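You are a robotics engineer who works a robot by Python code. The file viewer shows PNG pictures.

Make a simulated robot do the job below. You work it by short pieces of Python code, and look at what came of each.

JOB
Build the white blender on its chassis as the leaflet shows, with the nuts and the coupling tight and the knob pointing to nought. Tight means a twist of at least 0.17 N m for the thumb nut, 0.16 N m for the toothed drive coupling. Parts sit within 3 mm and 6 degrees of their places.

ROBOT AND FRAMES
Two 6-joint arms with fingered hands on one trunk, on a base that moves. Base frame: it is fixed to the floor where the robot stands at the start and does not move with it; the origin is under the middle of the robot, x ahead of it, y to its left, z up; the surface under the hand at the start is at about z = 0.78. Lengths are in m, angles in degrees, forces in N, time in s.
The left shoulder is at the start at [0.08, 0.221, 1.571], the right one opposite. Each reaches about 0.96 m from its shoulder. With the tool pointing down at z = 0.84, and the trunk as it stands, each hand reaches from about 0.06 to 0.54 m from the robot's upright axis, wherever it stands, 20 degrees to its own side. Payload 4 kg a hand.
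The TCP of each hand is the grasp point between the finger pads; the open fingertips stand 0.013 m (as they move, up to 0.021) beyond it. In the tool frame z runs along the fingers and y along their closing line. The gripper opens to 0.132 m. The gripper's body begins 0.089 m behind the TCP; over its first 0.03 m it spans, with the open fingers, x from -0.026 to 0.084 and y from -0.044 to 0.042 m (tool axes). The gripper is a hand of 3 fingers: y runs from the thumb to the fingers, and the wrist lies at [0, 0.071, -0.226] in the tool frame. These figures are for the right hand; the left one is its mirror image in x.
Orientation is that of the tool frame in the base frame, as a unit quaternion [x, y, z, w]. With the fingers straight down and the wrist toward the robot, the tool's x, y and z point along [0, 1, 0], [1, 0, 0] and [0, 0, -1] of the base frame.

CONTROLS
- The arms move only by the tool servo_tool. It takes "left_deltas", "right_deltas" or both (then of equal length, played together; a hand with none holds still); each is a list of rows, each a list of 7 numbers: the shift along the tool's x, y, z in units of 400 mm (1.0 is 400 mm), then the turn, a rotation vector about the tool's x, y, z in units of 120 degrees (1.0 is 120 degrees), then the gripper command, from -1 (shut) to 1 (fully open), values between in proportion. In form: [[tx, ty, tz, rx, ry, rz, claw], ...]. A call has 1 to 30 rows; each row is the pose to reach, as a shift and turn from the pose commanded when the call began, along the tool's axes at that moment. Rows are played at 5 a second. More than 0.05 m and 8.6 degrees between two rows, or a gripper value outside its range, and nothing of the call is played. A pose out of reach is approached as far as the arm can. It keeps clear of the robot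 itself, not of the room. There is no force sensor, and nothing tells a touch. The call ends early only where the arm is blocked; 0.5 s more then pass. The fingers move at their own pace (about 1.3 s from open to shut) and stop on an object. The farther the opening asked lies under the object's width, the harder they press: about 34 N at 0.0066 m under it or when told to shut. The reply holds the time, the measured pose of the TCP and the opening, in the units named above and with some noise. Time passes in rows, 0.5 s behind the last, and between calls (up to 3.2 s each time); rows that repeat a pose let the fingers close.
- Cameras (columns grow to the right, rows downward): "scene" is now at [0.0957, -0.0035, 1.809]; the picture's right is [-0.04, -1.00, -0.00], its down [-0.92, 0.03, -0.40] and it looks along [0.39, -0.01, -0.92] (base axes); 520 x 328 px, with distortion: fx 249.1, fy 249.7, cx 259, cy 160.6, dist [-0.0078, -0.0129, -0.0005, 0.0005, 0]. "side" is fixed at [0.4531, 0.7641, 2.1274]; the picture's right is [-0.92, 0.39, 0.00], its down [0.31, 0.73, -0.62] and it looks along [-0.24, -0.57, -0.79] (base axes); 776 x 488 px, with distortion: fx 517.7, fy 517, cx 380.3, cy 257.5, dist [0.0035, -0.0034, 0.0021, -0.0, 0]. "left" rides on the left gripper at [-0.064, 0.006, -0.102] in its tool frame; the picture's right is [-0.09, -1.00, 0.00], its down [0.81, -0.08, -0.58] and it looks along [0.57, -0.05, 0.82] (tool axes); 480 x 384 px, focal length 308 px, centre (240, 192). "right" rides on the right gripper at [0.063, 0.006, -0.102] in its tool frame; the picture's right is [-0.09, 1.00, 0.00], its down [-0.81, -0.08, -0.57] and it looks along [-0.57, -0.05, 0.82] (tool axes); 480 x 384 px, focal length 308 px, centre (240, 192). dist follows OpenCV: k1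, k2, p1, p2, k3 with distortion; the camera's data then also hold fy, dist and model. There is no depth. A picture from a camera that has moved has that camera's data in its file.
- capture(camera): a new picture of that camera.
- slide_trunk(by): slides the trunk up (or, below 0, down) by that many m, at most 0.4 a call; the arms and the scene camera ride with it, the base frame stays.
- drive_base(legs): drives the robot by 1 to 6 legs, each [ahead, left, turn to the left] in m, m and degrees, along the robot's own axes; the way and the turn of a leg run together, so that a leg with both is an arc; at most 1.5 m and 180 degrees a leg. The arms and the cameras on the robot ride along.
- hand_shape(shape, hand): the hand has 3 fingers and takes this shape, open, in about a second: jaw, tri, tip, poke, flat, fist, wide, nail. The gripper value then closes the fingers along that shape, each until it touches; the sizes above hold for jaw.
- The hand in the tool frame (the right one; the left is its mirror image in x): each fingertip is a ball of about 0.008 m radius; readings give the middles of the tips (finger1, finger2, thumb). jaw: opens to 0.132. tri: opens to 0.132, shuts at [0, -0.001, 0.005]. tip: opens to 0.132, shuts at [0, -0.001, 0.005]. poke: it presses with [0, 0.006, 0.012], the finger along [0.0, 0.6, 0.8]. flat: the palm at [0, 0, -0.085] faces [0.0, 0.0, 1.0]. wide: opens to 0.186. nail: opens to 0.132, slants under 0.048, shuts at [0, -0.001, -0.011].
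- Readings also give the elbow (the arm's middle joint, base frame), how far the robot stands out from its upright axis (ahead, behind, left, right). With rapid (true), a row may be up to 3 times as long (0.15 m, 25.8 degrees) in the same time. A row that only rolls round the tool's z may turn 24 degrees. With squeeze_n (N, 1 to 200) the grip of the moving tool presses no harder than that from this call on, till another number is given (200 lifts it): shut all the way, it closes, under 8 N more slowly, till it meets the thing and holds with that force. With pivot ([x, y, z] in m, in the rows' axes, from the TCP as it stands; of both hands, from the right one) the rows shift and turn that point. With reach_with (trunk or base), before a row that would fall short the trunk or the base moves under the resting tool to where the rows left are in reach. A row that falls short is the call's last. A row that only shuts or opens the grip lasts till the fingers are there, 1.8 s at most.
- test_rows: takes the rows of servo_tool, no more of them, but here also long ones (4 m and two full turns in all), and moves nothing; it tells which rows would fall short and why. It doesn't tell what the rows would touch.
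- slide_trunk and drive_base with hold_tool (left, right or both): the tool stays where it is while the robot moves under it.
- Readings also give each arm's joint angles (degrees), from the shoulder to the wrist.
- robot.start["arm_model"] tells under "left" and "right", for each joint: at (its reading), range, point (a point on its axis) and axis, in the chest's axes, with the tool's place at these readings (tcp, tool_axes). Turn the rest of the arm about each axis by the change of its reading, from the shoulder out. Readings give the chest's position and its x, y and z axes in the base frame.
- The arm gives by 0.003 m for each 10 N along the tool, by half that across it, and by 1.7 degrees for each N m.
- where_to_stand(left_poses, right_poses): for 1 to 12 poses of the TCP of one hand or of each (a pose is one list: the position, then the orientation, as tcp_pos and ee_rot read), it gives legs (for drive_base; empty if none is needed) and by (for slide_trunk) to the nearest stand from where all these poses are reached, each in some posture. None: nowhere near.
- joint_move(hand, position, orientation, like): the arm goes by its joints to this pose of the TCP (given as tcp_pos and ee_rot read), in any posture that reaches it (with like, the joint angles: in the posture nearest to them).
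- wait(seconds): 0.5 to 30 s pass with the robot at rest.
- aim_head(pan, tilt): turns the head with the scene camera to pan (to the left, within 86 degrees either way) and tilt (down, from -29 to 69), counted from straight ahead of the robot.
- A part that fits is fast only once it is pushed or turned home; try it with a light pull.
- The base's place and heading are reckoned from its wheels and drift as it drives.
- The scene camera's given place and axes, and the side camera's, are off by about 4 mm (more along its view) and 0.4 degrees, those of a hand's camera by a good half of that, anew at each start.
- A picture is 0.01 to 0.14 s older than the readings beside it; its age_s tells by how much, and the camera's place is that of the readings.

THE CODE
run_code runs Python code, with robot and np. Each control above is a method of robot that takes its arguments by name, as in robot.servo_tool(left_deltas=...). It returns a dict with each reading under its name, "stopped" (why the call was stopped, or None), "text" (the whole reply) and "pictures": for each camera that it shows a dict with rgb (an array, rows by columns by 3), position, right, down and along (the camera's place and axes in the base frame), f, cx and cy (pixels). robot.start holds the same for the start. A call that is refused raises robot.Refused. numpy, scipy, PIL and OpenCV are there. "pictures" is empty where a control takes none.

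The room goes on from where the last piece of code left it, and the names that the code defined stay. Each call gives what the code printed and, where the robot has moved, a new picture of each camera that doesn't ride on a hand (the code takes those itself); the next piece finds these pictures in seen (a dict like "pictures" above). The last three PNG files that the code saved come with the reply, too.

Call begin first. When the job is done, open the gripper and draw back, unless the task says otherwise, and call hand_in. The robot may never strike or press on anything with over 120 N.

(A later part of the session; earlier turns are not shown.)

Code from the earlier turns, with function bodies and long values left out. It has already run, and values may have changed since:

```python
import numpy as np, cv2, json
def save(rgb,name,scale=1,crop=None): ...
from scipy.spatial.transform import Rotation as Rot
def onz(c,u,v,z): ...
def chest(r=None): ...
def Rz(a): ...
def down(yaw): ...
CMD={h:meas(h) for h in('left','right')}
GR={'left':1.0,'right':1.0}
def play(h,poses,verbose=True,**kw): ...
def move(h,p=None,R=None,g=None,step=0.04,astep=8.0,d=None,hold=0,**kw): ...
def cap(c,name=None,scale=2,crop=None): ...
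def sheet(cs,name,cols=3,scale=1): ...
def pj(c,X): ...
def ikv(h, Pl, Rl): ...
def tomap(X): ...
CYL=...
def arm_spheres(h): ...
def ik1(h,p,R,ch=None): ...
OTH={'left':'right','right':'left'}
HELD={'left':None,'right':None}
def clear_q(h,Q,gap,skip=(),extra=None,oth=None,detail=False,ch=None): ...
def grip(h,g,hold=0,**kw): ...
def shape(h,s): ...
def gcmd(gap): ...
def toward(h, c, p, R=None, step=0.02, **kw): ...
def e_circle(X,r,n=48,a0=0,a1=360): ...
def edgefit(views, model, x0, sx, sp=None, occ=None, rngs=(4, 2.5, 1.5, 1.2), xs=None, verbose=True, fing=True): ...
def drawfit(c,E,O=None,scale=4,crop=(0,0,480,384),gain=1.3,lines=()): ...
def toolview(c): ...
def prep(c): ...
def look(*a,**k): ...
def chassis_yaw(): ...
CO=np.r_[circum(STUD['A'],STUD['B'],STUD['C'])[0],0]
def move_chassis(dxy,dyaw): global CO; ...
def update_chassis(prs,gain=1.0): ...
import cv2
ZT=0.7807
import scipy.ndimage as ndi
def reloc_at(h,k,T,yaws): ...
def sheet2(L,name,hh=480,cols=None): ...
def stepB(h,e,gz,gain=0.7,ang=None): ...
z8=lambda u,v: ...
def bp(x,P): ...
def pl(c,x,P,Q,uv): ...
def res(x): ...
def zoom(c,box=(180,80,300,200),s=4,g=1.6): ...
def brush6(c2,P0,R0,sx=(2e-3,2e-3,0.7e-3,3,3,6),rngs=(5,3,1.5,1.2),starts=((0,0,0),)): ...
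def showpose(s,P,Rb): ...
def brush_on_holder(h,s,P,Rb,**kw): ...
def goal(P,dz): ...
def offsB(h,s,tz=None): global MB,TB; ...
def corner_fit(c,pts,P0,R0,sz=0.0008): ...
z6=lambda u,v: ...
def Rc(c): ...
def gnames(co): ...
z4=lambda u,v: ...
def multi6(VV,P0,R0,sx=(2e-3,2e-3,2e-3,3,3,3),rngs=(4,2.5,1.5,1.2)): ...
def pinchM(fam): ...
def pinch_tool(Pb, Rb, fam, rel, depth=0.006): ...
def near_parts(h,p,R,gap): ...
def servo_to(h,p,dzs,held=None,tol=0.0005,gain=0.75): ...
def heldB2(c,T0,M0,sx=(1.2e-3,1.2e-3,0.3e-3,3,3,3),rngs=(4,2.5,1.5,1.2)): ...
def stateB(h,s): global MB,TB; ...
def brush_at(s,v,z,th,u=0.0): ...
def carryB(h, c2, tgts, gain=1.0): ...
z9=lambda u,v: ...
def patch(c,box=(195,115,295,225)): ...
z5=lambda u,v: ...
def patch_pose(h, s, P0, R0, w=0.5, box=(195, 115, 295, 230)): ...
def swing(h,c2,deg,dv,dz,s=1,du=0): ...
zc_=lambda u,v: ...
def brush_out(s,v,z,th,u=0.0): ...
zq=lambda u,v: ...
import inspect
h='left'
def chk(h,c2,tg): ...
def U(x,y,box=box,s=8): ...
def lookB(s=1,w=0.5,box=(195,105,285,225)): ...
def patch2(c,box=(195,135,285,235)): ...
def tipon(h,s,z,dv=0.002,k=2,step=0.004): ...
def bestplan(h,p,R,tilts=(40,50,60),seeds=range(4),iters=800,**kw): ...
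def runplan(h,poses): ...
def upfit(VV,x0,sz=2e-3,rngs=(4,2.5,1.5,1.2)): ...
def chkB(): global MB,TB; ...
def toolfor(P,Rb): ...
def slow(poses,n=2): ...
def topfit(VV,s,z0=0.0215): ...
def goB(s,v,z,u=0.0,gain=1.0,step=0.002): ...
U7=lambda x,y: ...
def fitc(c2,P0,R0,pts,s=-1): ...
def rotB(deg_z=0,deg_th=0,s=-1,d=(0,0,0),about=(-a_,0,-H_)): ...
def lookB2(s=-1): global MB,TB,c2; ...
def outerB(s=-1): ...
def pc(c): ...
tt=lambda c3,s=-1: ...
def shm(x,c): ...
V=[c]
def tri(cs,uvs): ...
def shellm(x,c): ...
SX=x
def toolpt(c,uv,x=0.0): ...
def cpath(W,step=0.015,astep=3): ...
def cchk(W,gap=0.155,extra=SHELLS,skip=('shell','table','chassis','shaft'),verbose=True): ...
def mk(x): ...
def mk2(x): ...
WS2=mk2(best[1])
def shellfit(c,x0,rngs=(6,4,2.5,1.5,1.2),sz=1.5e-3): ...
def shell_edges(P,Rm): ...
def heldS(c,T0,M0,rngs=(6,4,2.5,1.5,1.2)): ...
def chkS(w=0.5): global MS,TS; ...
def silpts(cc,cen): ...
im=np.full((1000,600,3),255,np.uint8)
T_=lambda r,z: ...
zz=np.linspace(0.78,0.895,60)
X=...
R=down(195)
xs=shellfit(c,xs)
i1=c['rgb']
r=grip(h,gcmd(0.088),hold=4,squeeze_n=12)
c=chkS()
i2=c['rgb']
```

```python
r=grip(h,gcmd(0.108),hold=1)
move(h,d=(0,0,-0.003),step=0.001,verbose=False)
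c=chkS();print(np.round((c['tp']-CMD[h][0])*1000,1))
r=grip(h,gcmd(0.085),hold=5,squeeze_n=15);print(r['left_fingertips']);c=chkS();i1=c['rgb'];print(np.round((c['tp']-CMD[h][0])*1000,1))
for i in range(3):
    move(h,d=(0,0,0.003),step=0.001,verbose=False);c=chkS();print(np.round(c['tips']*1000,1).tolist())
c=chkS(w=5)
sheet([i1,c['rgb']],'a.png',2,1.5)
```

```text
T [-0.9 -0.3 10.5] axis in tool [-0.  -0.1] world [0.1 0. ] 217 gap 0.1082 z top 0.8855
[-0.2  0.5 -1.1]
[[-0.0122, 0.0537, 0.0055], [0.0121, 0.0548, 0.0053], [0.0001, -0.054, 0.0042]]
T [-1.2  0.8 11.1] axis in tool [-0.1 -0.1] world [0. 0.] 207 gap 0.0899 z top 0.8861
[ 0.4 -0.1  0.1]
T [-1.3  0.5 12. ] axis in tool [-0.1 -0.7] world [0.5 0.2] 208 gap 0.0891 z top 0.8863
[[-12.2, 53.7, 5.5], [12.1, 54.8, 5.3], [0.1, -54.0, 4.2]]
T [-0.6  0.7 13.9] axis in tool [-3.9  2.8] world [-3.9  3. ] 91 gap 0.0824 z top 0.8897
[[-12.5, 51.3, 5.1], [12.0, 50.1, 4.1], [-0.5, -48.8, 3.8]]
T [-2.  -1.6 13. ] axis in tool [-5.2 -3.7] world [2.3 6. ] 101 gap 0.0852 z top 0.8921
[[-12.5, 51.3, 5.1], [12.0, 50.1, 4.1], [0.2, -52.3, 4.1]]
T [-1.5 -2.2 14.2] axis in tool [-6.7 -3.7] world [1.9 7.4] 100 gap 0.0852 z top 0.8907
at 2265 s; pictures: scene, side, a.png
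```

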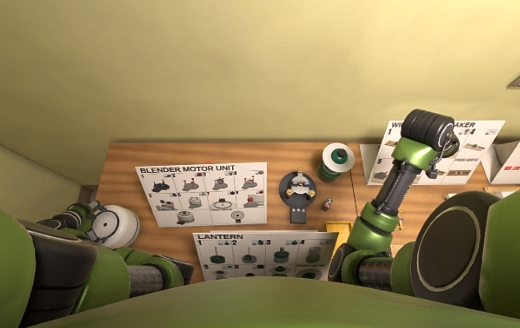

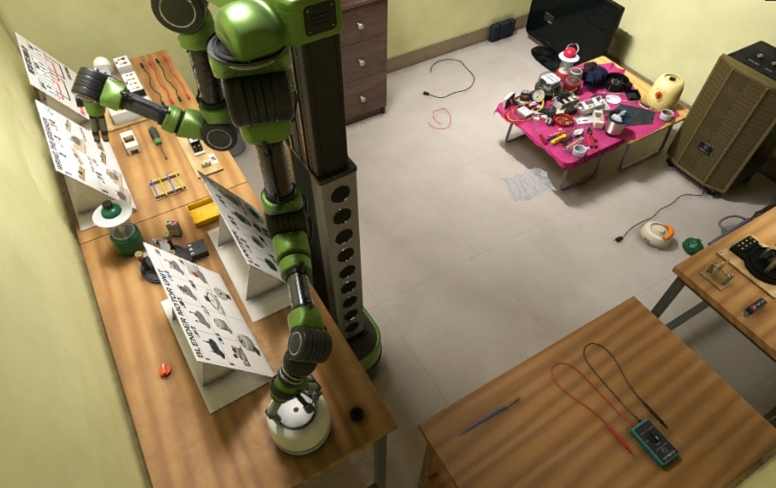

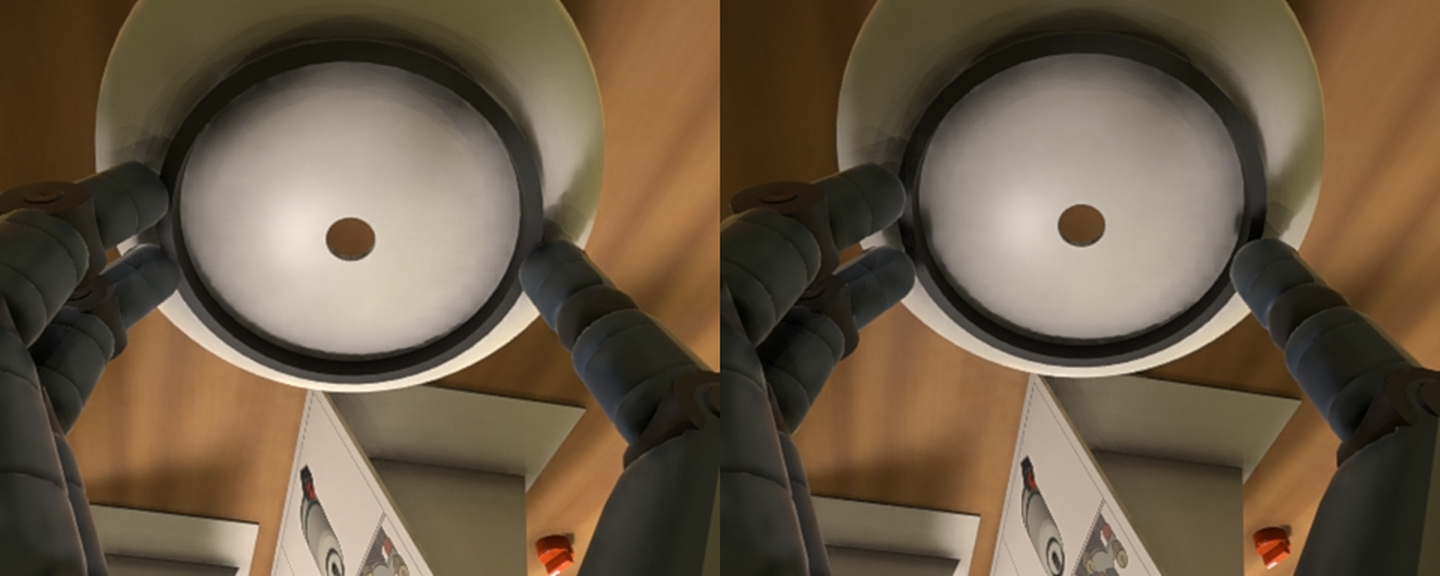

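```python
grip(h,1.0,hold=1);move(h,d=(0,0,0.012),verbose=False);shape(h,'wide')
R=down(195);xs=np.r_[xs[:2],0.8859]
for dz in (0.0,-0.0235):
    c=look(h,w=0.5);xs=shellfit(c,xs);print(np.round(xs,4),np.round((c['tp']-xs)*1000,1))
    toward(h,c,xs+[0,0,dz],R,step=0.006)
c=look(h,w=0.5);xs=shellfit(c,xs);print(np.round(xs,4),np.round((c['tp']-xs)*1000,1),np.round((c['tp']-CMD[h][0])*1000,1))
TS=c['tR'].T@(xs-c['tp']);MS=c['tR'].T@Rz(0)
grip(h,0.165/0.093-1,hold=1,squeeze_n=25);c=chkS()
r=grip(h,0.135/0.093-1,hold=4,squeeze_n=25);print(r['left_fingertips']);c=chkS();i1=c['rgb'];print(np.round((c['tp']-CMD[h][0])*1000,1))
for i in range(3):
    move(h,d=(0,0,0.003),step=0.001,verbose=False);c=chkS();print(np.round(c['tips']*1000,1).tolist())
sheet([i1,c['rgb']],'a.png',2,1.5)
```

```text
[0.4453 0.2414 0.8858] [-1.4 -3.4 30.4]
[0.4458 0.2419 0.8856] [-0.8  0.9  1.3]
[0.4451 0.2409 0.886 ] [  0.2  -0.1 -24.5] [ 0.1 -1.  -1.4]
T [ -0.2   0.2 -24.5] axis in tool [0.  0.1] world [ 0.1 -0. ] 205 gap 0.1632 z top 0.8860
[[-0.0123, 0.0804, 0.0007], [0.0113, 0.0814, 0.0009], [-0.0002, -0.0802, 0.0004]]
T [  0.1   1.5 -23.1] axis in tool [-0.1 -0.2] world [0.1 0. ] 202 gap 0.1468 z top 0.8856
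[ 0.8  1.  -0.4]
T [  0.1   1.6 -22.7] axis in tool [-0.1 -0.3] world [0.3 0.2] 202 gap 0.1465 z top 0.8879
[[-12.3, 80.4, 0.7], [11.3, 81.4, 0.9], [-0.2, -80.2, 0.4]]
T [  0.1   1.7 -22.8] axis in tool [-0.1 -0.3] world [0.3 0.2] 201 gap 0.1475 z top 0.8900
[[-12.3, 80.4, 0.7], [11.3, 81.4, 0.9], [-0.2, -80.2, 0.4]]
T [  0.1   1.7 -22.8] axis in tool [-0.1 -0.3] world [0.2 0.2] 205 gap 0.1475 z top 0.8938
[[-12.3, 80.4, 0.7], [11.3, 81.4, 0.9], [-0.2, -80.2, 0.4]]
at 2280 s; pictures: scene, side, a.png
```

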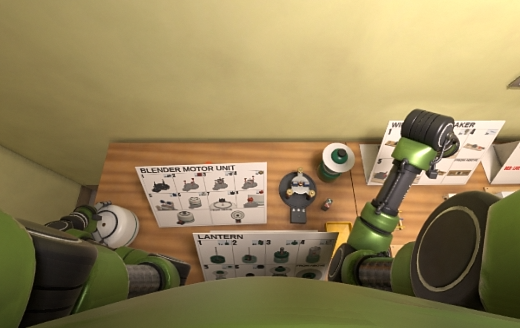

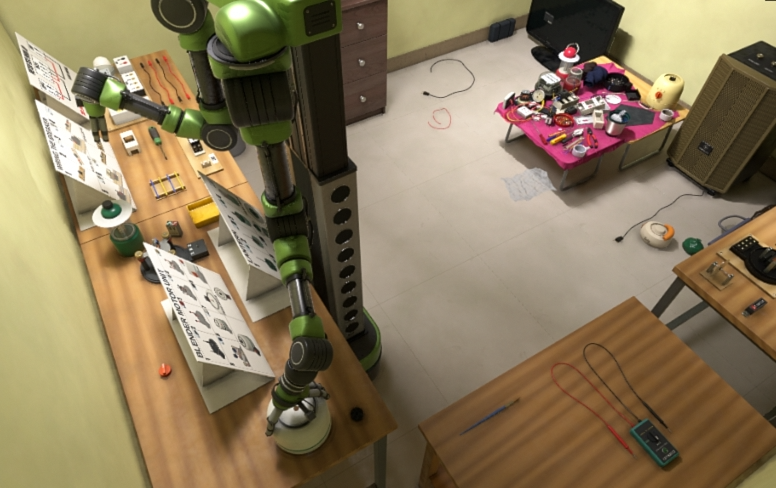

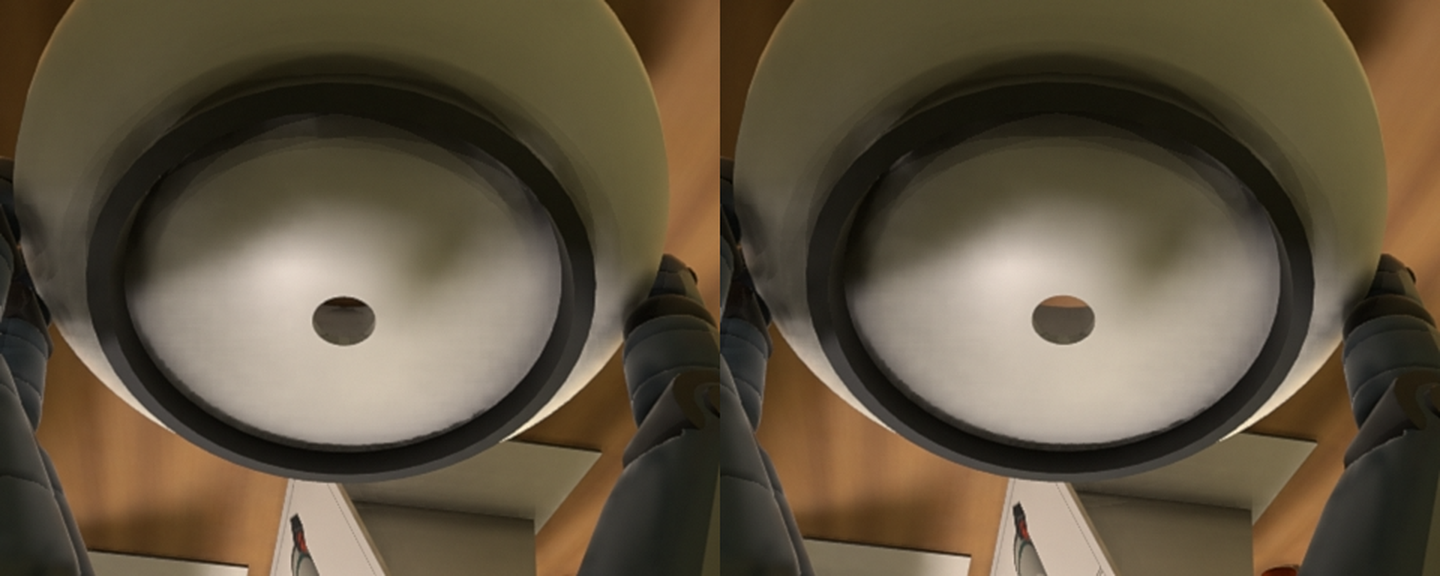

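```python
c=chkS(w=15)
p,R=CMD[h];play(h,[(p+np.array(d),R,GR[h]) for d in [(0,0,0.015),(0,0,0),(0.015,0,0.005),(0,0,0),(0,0.015,0.005),(0,0,0),(0,0,0.02),(0,0,0)]],verbose=False)
c=chkS();c=chkS(w=20)
```

```text
T [  0.1   1.1 -22.8] axis in tool [-0.3 -0.1] world [0.  0.4] 199 gap 0.1474 z top 0.8938
T [  0.1   1.1 -22.8] axis in tool [-0.3 -0.1] world [0.  0.4] 204 gap 0.1474 z top 0.8928
T [  0.2   1.8 -22.7] axis in tool [ 0.  -0.3] world [0.3 0.1] 206 gap 0.1472 z top 0.8928
at 2318 s; pictures: scene, side
```

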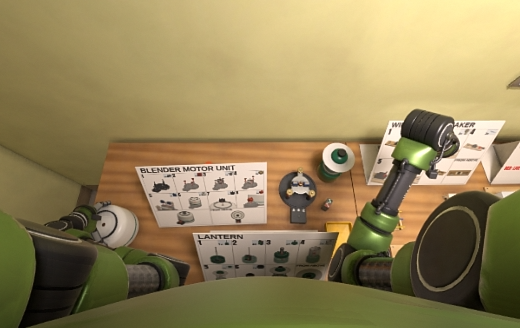

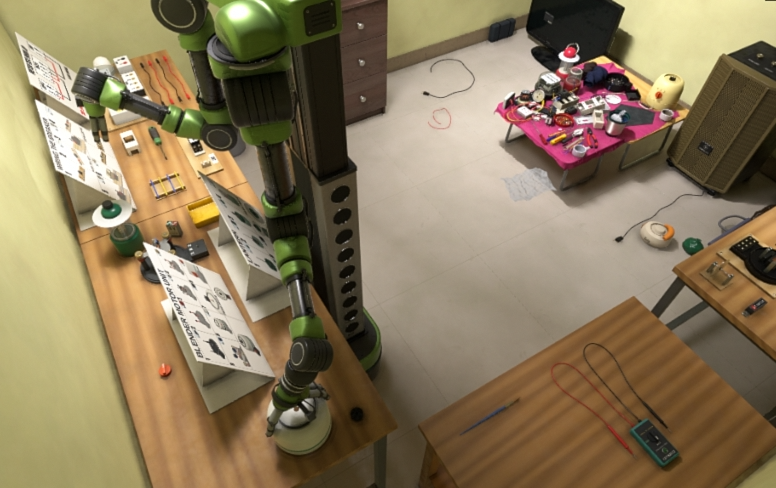

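```python
SHELLS=np.array([[0.058*np.cos(a),0.058*np.sin(a),z,0.021] for z in(-0.005,0.03,0.065) for a in np.radians(np.arange(0,360,30))]+[[0,0,0.05,0.035]]);HELD[h]=SHELLS
W=[tuple(CMD[h][0])+(195,)]+WS2
cchk(W)
def runW(W,step=0.015,astep=3): runplan(h,[(x[:3],down(x[3]),GR[h]) for x in cpath(W,step,astep)])
runW(W[:3]);c=chkS()
runW(W[2:4]);c=chkS();save(c['rgb'],'a.png',1.5)
```

```text
marg 17.0 [ 0.69 -0.44  1.03 62.  ] clear (0.035, 'fixed', (0, 42)) [  0.75   0.11   0.96 142.15] max dq 4.2
T [ -0.1   1.2 -22.1] axis in tool [-1.1 -0.1] world [0.7 1. ] 218 gap 0.1471 z top 0.9569
T [  0.    1.3 -21.8] axis in tool [-1.1 -0.3] world [1.  0.6] 213 gap 0.147 z top 0.9829
at 2329 s; pictures: scene, side, a.png
```

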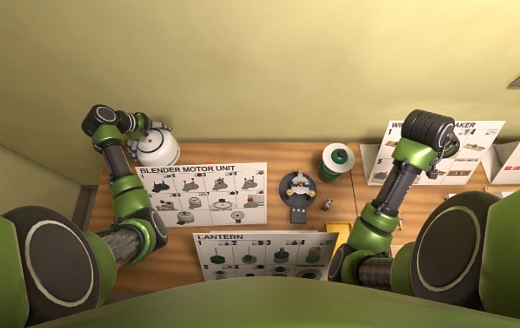

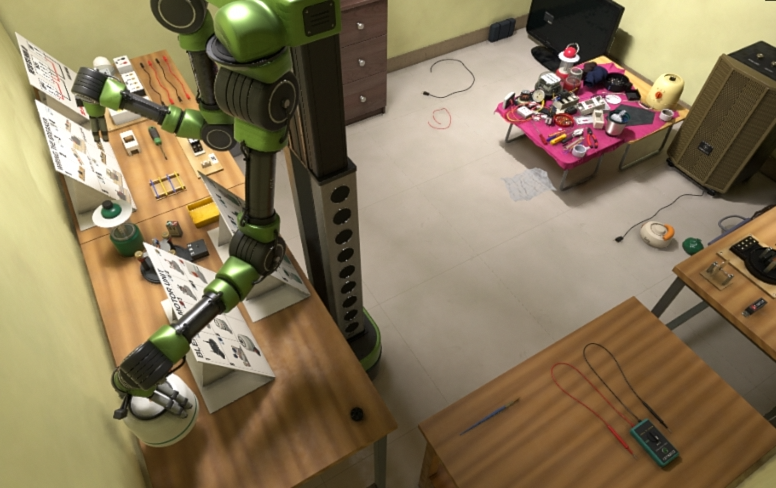

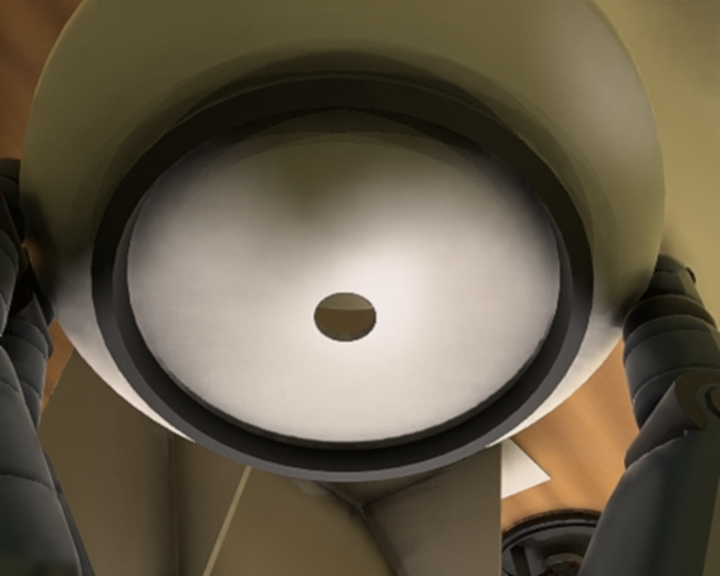

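```python
def holepx(c):
    tc=prep(toolview(c));x,cs,O,sd=edgefit([tc],lambda x,c:[e_circle(np.r_[x[:2],TS[2]],SX[3],30)],TS[:2],[2e-3,2e-3],rngs=(4,2,1.2),verbose=False,fing=False);return np.round(pj(tc,np.r_[x[:2],TS[2]]),1)
print(holepx(c),np.round(c['tips']*1000,1).tolist())
c=chkS(w=8);print(holepx(c))
P=cpath(W[3:],0.008,1.5);print(len(P))
runplan(h,[(x[:3],down(x[3]),GR[h]) for x in P[:22]]);c=chkS();print(holepx(c),np.round(c['tp'],3))
```

```text
[230.6 211.3] [[-12.1, 80.7, 0.8], [12.1, 81.4, 1.3], [0.2, -80.2, 1.1]]
T [  0.    1.5 -21.8] axis in tool [-1.1 -0.4] world [1.  0.5] 214 gap 0.147 z top 0.9829
[230.1 211.3]
92
T [  0.1   1.5 -21.5] axis in tool [-1.1 -0.5] world [0.9 0. ] 213 gap 0.1472 z top 1.0091
[229.9 210.8] [ 0.763 -0.047  0.988]
at 2344 s; pictures: scene, side
```

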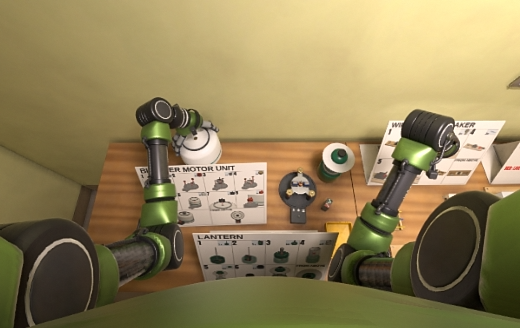

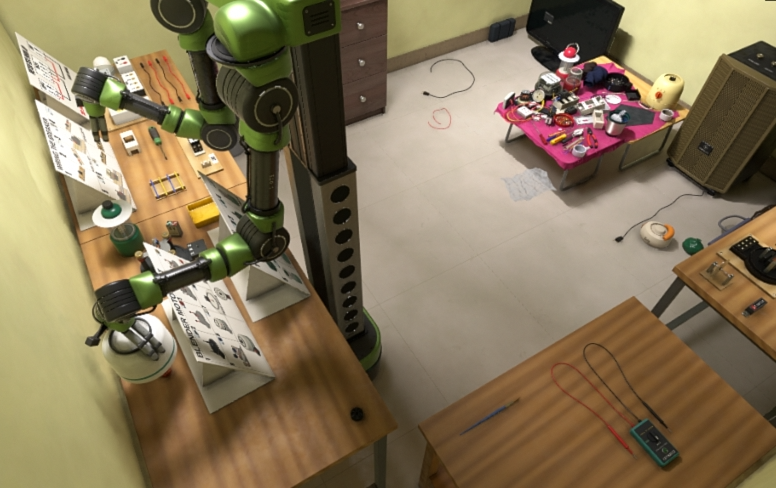

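```python
P=cpath([tuple(P[21])]+W[4:],0.012,2.2);print(len(P))
for seg in (P[:24],P[24:]):
    play(h,[(x[:3],down(x[3]),GR[h]) for x in seg],verbose=False);c=chkS();print(holepx(c),np.round(c['tp'],3))
    if TS[2]>-0.0198: print('hold');break
save(c['rgb'],'a.png',1.5)
```

```text
48
T [  0.2   1.4 -21.1] axis in tool [-1.1 -0.6] world [ 1.2 -0.6] 212 gap 0.1472 z top 1.0451
[229.5 210.3] [ 0.795 -0.329  1.024]
T [  0.2   1.2 -20.9] axis in tool [-1.2 -0.6] world [ 0.4 -1.5] 205 gap 0.1473 z top 1.0537
[230.  211.9] [ 0.685 -0.439  1.033]
at 2356 s; pictures: scene, side, a.png
```

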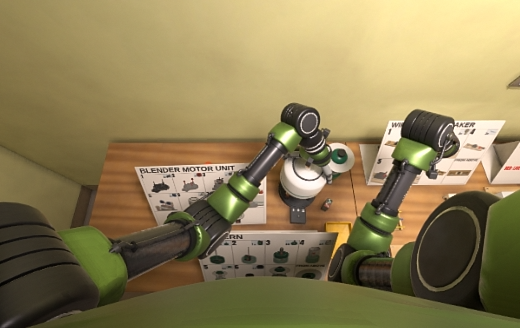

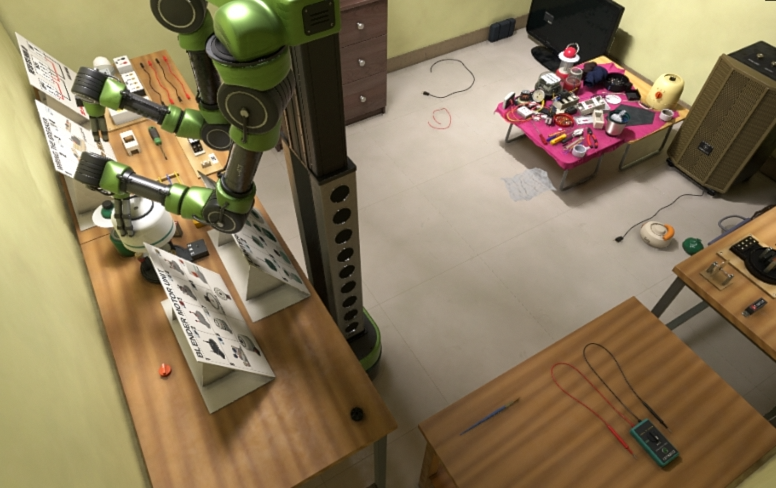

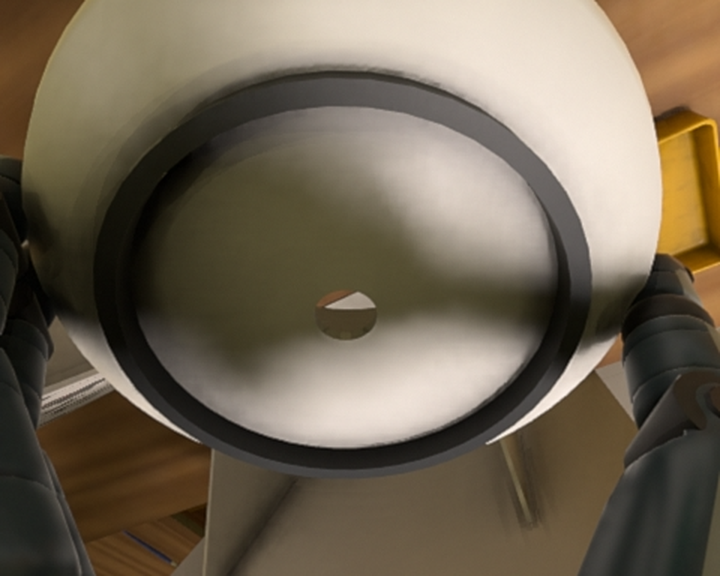

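```python
def shell_to(c,xy,ztop,step=0.008,level=True):
    P=c['tp']+c['tR']@TS;ax=c['tR']@MS[:,2];w=np.cross(ax,[0,0,1.]);dR=Rot.from_rotvec(w*level).as_matrix()
    p,R=CMD[h];p1=np.r_[xy,ztop]+dR@(c['tp']-P)+(p-c['tp']);move(h,p1,dR@R,step=step,astep=1,verbose=False)
XY=np.array([0.6864,-0.4401])
shell_to(c,XY,1.0);c=chkS();print(np.round(c['tp']+c['tR']@TS,4))
s1=cap('scene')
shell_to(c,XY,0.96,level=False);c=chkS();print(np.round(c['tp']+c['tR']@TS,4))
shell_to(c,XY,0.924,level=False);c=chkS();print(np.round(c['tp']+c['tR']@TS,4),np.round((c['tp']-CMD[h][0])*1000,1))
save(zoom(c,(190,170,270,250),8,1.8),'a.png')
```

```text
T [  0.2   1.2 -20.9] axis in tool [-1.3 -0.6] world [ 0.3 -0. ] 208 gap 0.1473 z top 1.0003
[ 0.6881 -0.4396  1.0003]
T [  0.2   1.2 -20.8] axis in tool [-1.2 -0.6] world [0.3 0. ] 204 gap 0.1475 z top 0.9603
[ 0.6868 -0.4401  0.9603]
T [  0.2   1.2 -20.9] axis in tool [-1.2 -0.5] world [0.2 0.1] 212 gap 0.1475 z top 0.9247
[ 0.6864 -0.4396  0.9247] [ 0.6  0.8 -0.9]
at 2363 s; pictures: scene, side, a.png
```

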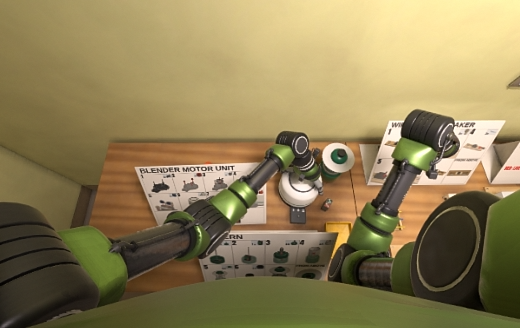

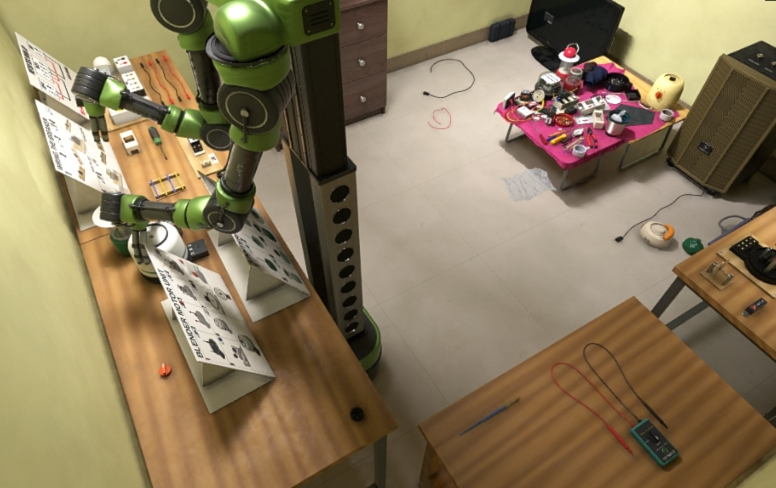

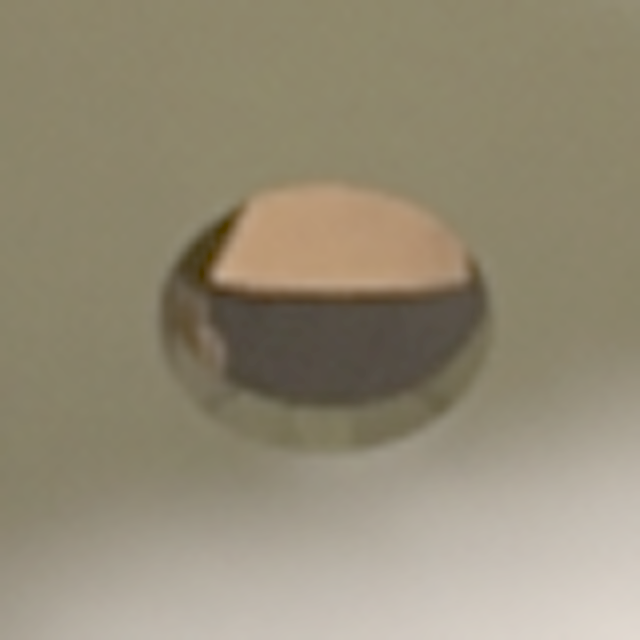

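```python
move(h,d=(0,0,-0.0105),step=0.004,verbose=False);c=chkS();print(np.round(c['tp']+c['tR']@TS,4),np.round((c['tp']-CMD[h][0])*1000,1))
tipm=lambda x,c:[e_circle(np.r_[x[:2],0.9091],0.0021,20)]
save(np.hstack([zoom(c,(190,170,270,250),8,1.8),drawfit(c,tipm(np.array([0.6858,-0.4404]),c),None,8,(190,170,270,250),1.8)]),'a.png')
```

```text
T [  0.2   1.2 -20.8] axis in tool [-1.2 -0.6] world [0.3 0. ] 212 gap 0.1475 z top 0.9142
[ 0.6854 -0.4402  0.9142] [-0.5  0.2 -0.9]
at 2364 s; pictures: scene, side, a.png
```

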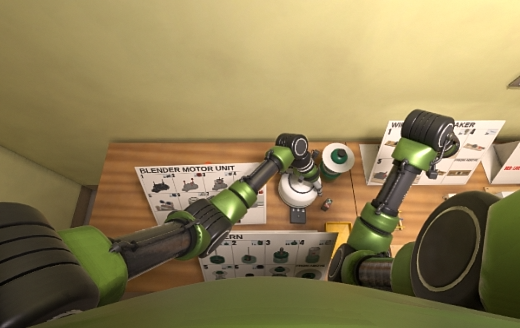

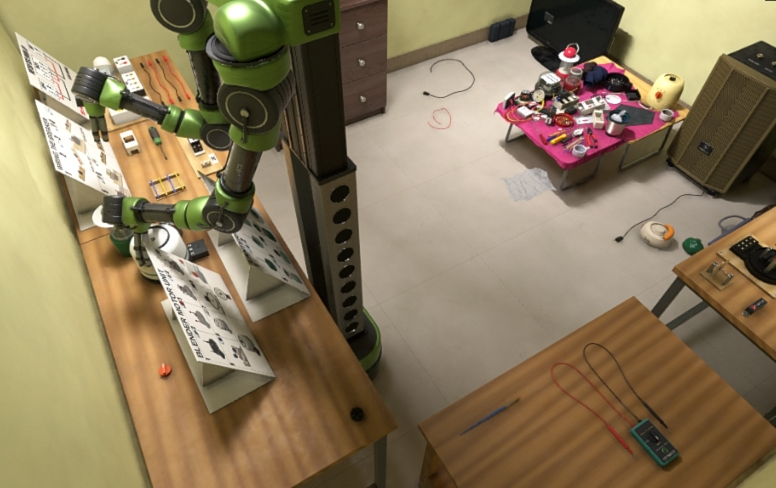

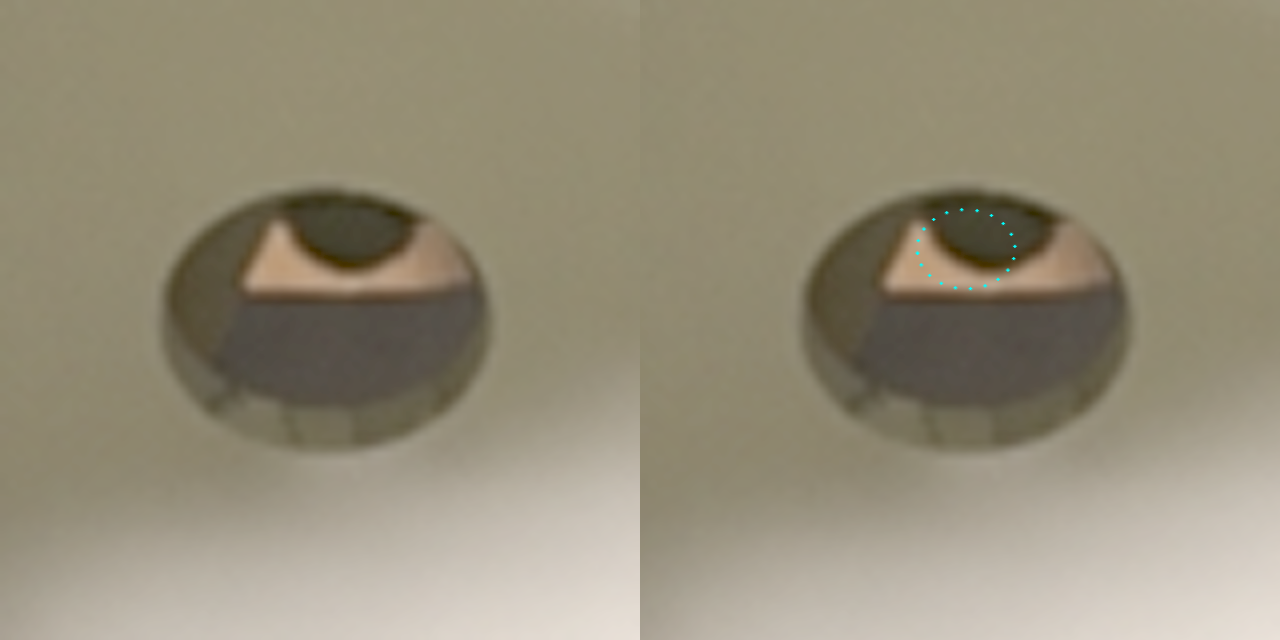

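```python
X=onz(c,(190+352/8,170+229/8),0.9091);P=c['tp']+c['tR']@TS;print(np.round(X,4),np.round((X-P)*1000,1))
move(h,d=np.r_[(X-P)[:2],-0.001],verbose=False)
move(h,d=(0,0,-0.007),step=0.002,verbose=False);c=chkS();print(np.round(c['tp']+c['tR']@TS,4),np.round((c['tp']-CMD[h][0])*1000,1))
save(np.hstack([zoom(c,(190,170,270,250),8,1.8),drawfit(c,tipm(X,c),None,8,(190,170,270,250),1.8)]),'a.png')
```

```text
Traceback (most recent call last):
  File "code317", line 1, in <module>
    X=onz(c,(190+352/8,170+229/8),0.9091);P=c['tp']+c['tR']@TS;print(np.round(X,4),np.round((X-P)*1000,1))
TypeError: onz() missing 1 required positional argument: 'z'
at 2364 s; pictures: none, as the robot has not moved
```

```python
X=onz(c,190+352/8,170+229/8,0.9091);P=c['tp']+c['tR']@TS;print(np.round(X,4),np.round((X-P)*1000,1))
assert np.linalg.norm((X-P)[:2])<0.003
move(h,d=np.r_[(X-P)[:2],-0.001],verbose=False)
move(h,d=(0,0,-0.007),step=0.002,verbose=False);c=chkS();print(np.round(c['tp']+c['tR']@TS,4),np.round((c['tp']-CMD[h][0])*1000,1))
save(np.hstack([zoom(c,(190,170,270,250),8,1.8),drawfit(c,tipm(X,c),None,8,(190,170,270,250),1.8)]),'a.png')
```

```text
[ 0.6864 -0.4418  0.9091] [ 1.  -1.6 -5.1]
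T [  0.2   1.2 -20.8] axis in tool [-1.2 -0.6] world [ 0.2 -0. ] 208 gap 0.1475 z top 0.9049
[ 0.6857 -0.4405  0.9049] [-1.1  1.5 -2.1]
at 2367 s; pictures: scene, side, a.png
```

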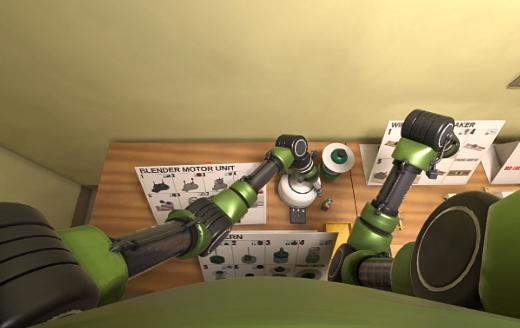

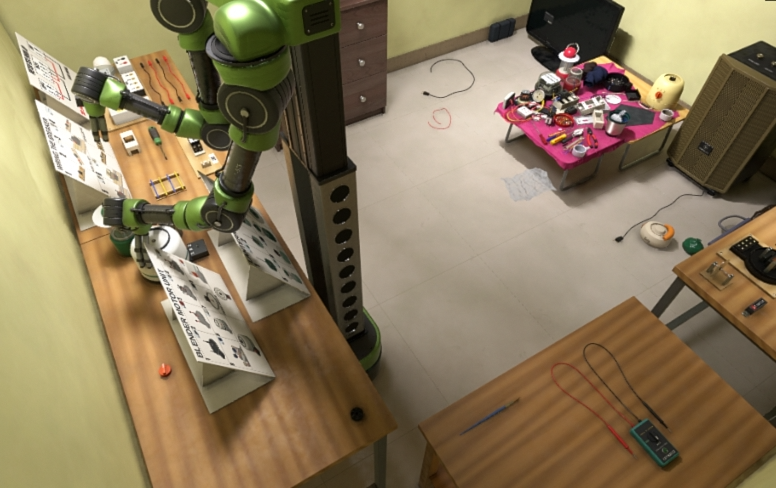

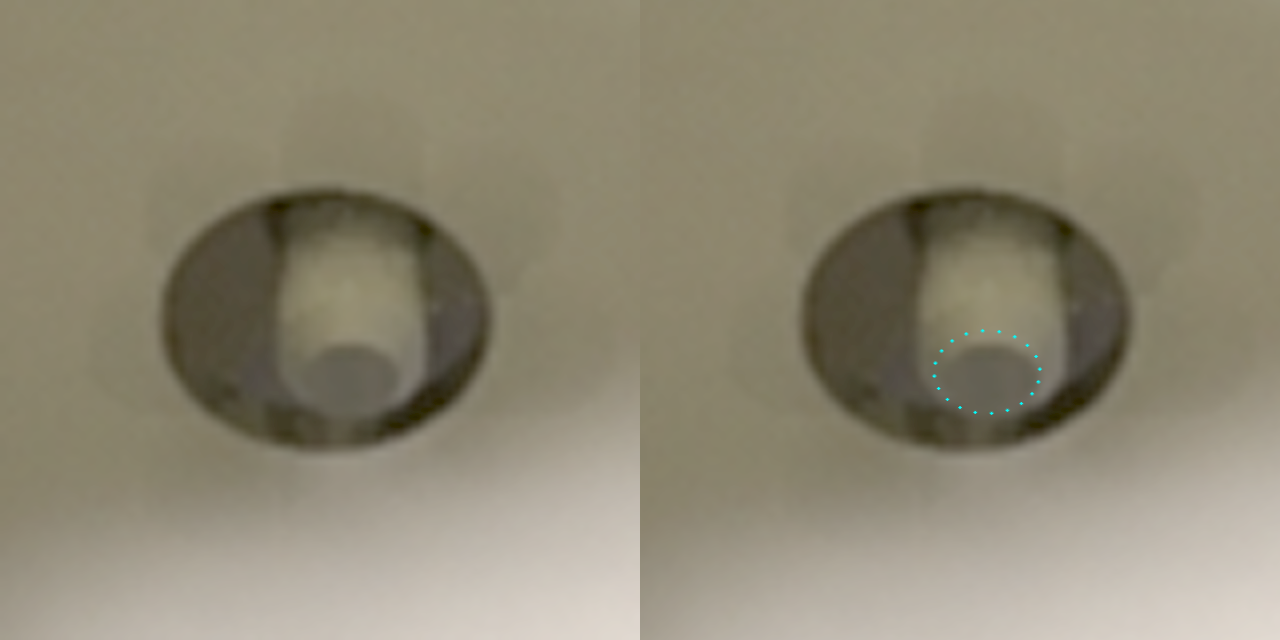

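```python
move(h,d=(0.0012,-0.0011,0),verbose=False);L=[]
for i in range(6):
    move(h,d=(0,0,-0.002),step=0.001,verbose=False);c=chkS();e=(c['tp']-CMD[h][0])*1000;print('   ',np.round(c['tp']+c['tR']@TS,4),np.round(e,1));L.append(zoom(c,(190,170,270,250),5,1.8))
    if e[2]>1.8: break
sheet(L,'a.png',3)
```

```text
T [  0.5   2.  -21. ] axis in tool [ 1.1 -1.7] world [-2.4  0.1] 121 gap 0.1361 z top 0.9031
    [ 0.6889 -0.4415  0.9031] [ 0.8  0.8 -2.1]
T [  1.    1.4 -19. ] axis in tool [ 0.3 -3.5] world [-2.3 -1.2] 109 gap 0.1354 z top 0.9017
    [ 0.6884 -0.4413  0.9017] [1.  1.1 0.5]
T [  2.4   0.9 -17. ] axis in tool [-1.3 -1. ] world [ 0.1 -0.2] 213 gap 0.1387 z top 0.8985
    [ 0.6869 -0.4417  0.8985] [1.  0.7 1.3]
T [  2.8   0.6 -17.7] axis in tool [-1.4 -1. ] world [ 0.  -0.2] 211 gap 0.1405 z top 0.8988
    [ 0.6872 -0.4419  0.8988] [1.8 0.5 2.9]
at 2374 s; pictures: scene, side, a.png
```

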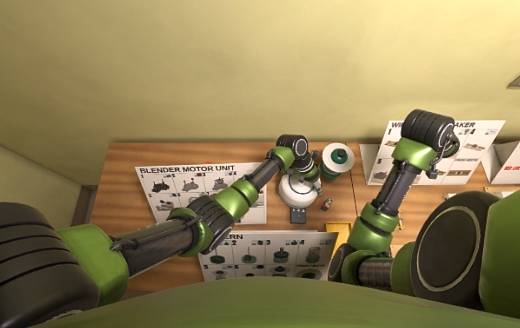

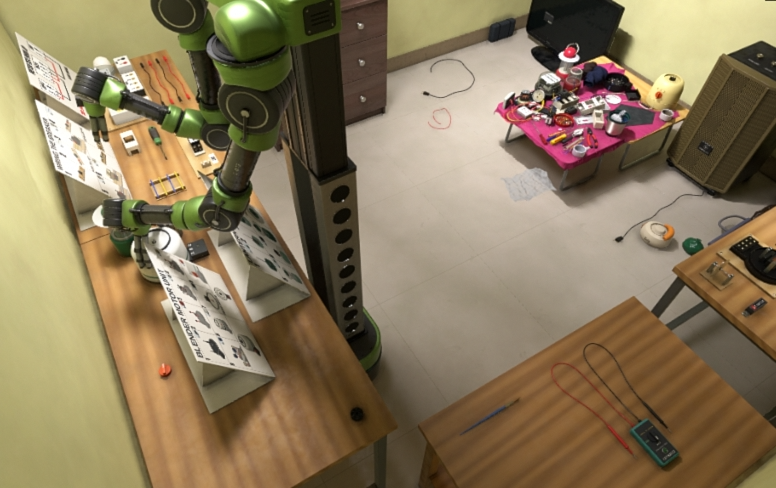

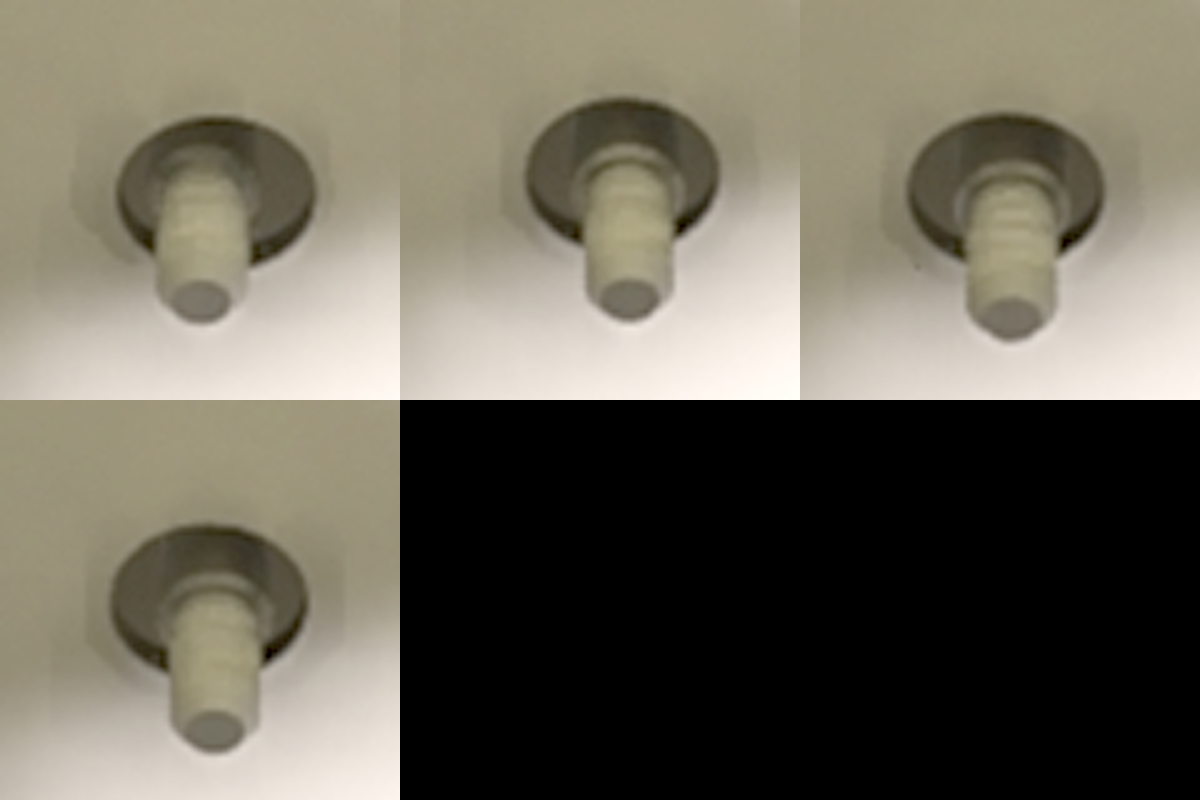

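```python
move(h,d=(0,0,-0.002),step=0.001,verbose=False);c=chkS();print(np.round((c['tp']-CMD[h][0])*1000,1))
move(h,d=(0,0,0.004),step=0.002,verbose=False)
grip(h,1.0,hold=1,squeeze_n=200);HELD[h]=None
move(h,d=(0,0,0.055),step=0.01,verbose=False)
shape(h,'jaw');grip(h,gcmd(0.09),hold=0)
c=look(h,w=0.5);xs=shellfit(c,np.array([0.687,-0.4418,0.8987]));print(np.round(xs,4));save(c['rgb'],'a.png',2)
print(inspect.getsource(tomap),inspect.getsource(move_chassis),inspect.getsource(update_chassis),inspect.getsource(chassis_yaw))
```

```text
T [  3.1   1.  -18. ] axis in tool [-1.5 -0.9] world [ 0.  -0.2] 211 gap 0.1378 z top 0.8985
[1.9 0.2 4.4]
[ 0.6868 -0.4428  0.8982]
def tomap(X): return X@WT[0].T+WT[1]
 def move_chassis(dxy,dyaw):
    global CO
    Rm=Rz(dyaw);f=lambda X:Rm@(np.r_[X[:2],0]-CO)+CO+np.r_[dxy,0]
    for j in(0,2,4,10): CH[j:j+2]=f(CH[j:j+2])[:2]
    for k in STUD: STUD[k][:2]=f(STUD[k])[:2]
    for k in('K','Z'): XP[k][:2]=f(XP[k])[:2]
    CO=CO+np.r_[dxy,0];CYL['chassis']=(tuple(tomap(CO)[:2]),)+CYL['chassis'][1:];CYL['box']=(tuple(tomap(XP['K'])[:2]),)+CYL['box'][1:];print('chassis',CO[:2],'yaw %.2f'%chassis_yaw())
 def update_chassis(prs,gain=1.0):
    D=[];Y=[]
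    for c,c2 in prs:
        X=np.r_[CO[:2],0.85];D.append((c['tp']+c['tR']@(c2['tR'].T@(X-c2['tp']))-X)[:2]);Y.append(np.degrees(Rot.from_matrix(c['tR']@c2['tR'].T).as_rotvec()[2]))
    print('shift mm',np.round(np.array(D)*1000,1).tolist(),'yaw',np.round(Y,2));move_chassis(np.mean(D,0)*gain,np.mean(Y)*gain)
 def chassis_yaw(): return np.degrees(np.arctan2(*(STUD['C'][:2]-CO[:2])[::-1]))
at 2382 s; pictures: scene, side, a.png
```

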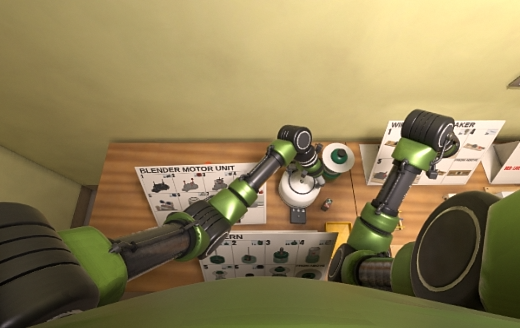

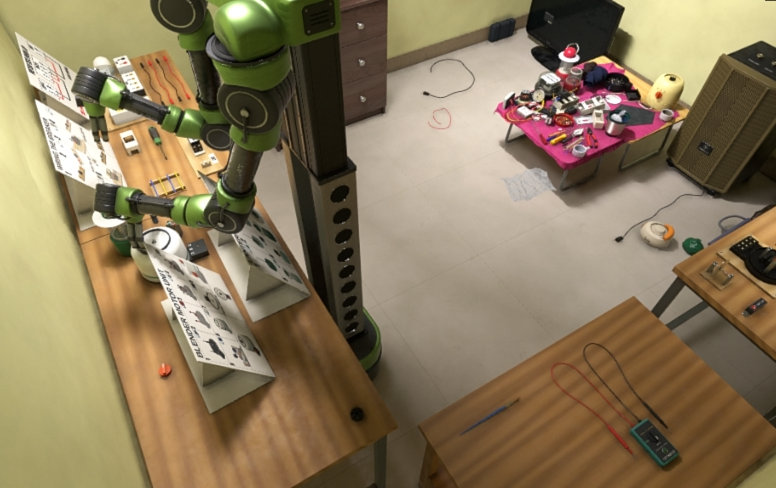

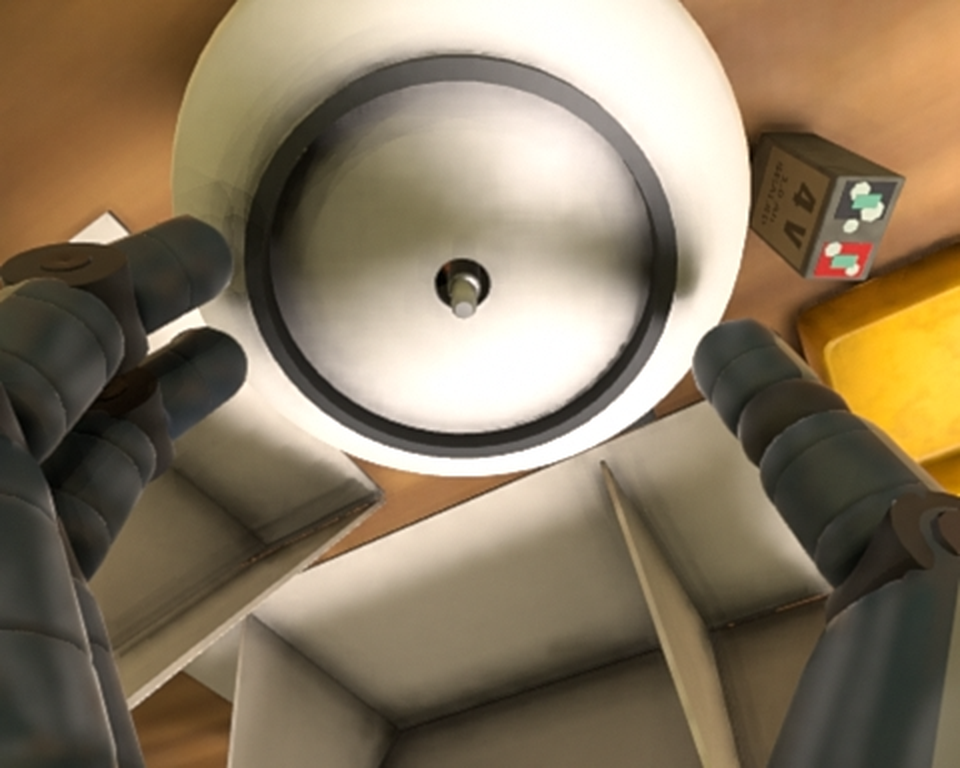

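```python
del CYL['shell']
CYL['chassis']=(CYL['chassis'][0],0.078,0.905);CYL['shaft']=(CYL['shaft'][0],0.0045,0.91)
def viewposes(h,target,dist=(0.17,0.24),elev=(25,45),n=3000,gap=0.09,minc=0.025,seed=0,az=(0,360)):
    rs=np.random.RandomState(seed);s=1 if h=='right' else -1;cam=np.array([s*0.063,0.006,-0.102]);al=np.array([-s*0.57,-0.05,0.82]);al/=np.linalg.norm(al)
    out=[];oth=arm_spheres(OTH[h]);P=[];Rs=[];A=[]
    for i in range(n):
        a=rs.uniform(*az);e=rs.uniform(*elev);d=rs.uniform(*dist);v=-np.array([np.cos(np.radians(a))*np.cos(np.radians(e)),np.sin(np.radians(a))*np.cos(np.radians(e)),np.sin(np.radians(e))])
        R0=down(a-90*s+rs.uniform(-25,25)+0);w=np.cross(R0@al,v);R=Rot.from_rotvec(w/np.linalg.norm(w)*np.arccos(np.clip((R0@al)@v,-1,1))).as_matrix()@R0
        P.append(target-v*d-R@cam);Rs.append(R);A.append((a,e,d))
    P=np.array(P);Rs=np.array(Rs);cp,cR=chest();Q,ok,mg=ikv(h,(P-cp)@cR,cR.T@Rs);I=np.nonzero((mg>8)&(Q[:,5]<-22))[0]
    cl=clear_q(h,Q[I],gap,(),None,(oth[0][::2],oth[1][::2]));q0=ik1(h,*CMD[h])[0]
    return sorted([(float(np.abs(Q[i]-q0)@[1,1,0,.6,.4,.4,.3]),A[i],float(k),P[i],Rs[i]) for i,k in zip(I,cl) if k>minc],key=lambda t:t[0])
vp=viewposes(h,np.r_[CO[:2],0.82],dist=(0.24,0.3),elev=(30,48))
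for t in vp[:5]+vp[5::25]: print(round(t[0]),np.round(t[1],2),round(t[2],3),np.round(t[3],3))
```

```text
38 [37.28 43.89  0.27] 0.03 [ 0.776 -0.373  0.918]
39 [38.11 43.66  0.28] 0.042 [ 0.785 -0.363  0.929]
39 [35.75 44.62  0.29] 0.037 [ 0.79  -0.366  0.936]
39 [41.   43.    0.28] 0.043 [ 0.781 -0.359  0.926]
40 [38.11 42.98  0.27] 0.036 [ 0.781 -0.368  0.921]
40 [38.57 41.97  0.26] 0.031 [ 0.775 -0.37   0.912]
48 [17.06 47.92  0.28] 0.034 [ 0.795 -0.405  0.936]
52 [35.58 43.24  0.28] 0.038 [ 0.785 -0.368  0.925]
56 [51.05 35.7   0.28] 0.042 [ 0.769 -0.336  0.907]
61 [47.18 30.22  0.25] 0.027 [ 0.763 -0.356  0.878]
69 [59.32 40.81  0.3 ] 0.039 [ 0.759 -0.319  0.932]
at 2382 s; pictures: none, as the robot has not moved
```

```python
t=vp[1];poses=bestplan(h,t[3],t[4],tilts=(50,),seeds=range(2),iters=400);runplan(h,poses)
c=look(h,w=0.5);xs=shellfit(c,np.array([0.6868,-0.4420,0.8984]),sz=0.5e-3);print(np.round(xs,4));cv1=c
save(c['rgb'],'a.png',2)
u,v=pj(c,np.r_[xs[:2]+0.07*np.array([0.79,0.61]),0.795]).astype(int);bx=(u-70,v-35,u+70,v+35)
E=[e_circle(np.r_[xs[:2],z],0.078,120) for z in (ZT,ZT+0.0125)]
save(np.vstack([zoom(c,bx,8,1.8),drawfit(c,E,None,8,bx,1.8)]),'b.png')
```

```text
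plan left: 9 rows, clear (0.014, 'chassis', (0, 9)) goal q [-29.  18.   0.  69.  39. -61. 133.] max tilt 12
[ 0.6879 -0.4418  0.8984]
at 2385 s; pictures: scene, side, a.png, b.png
```

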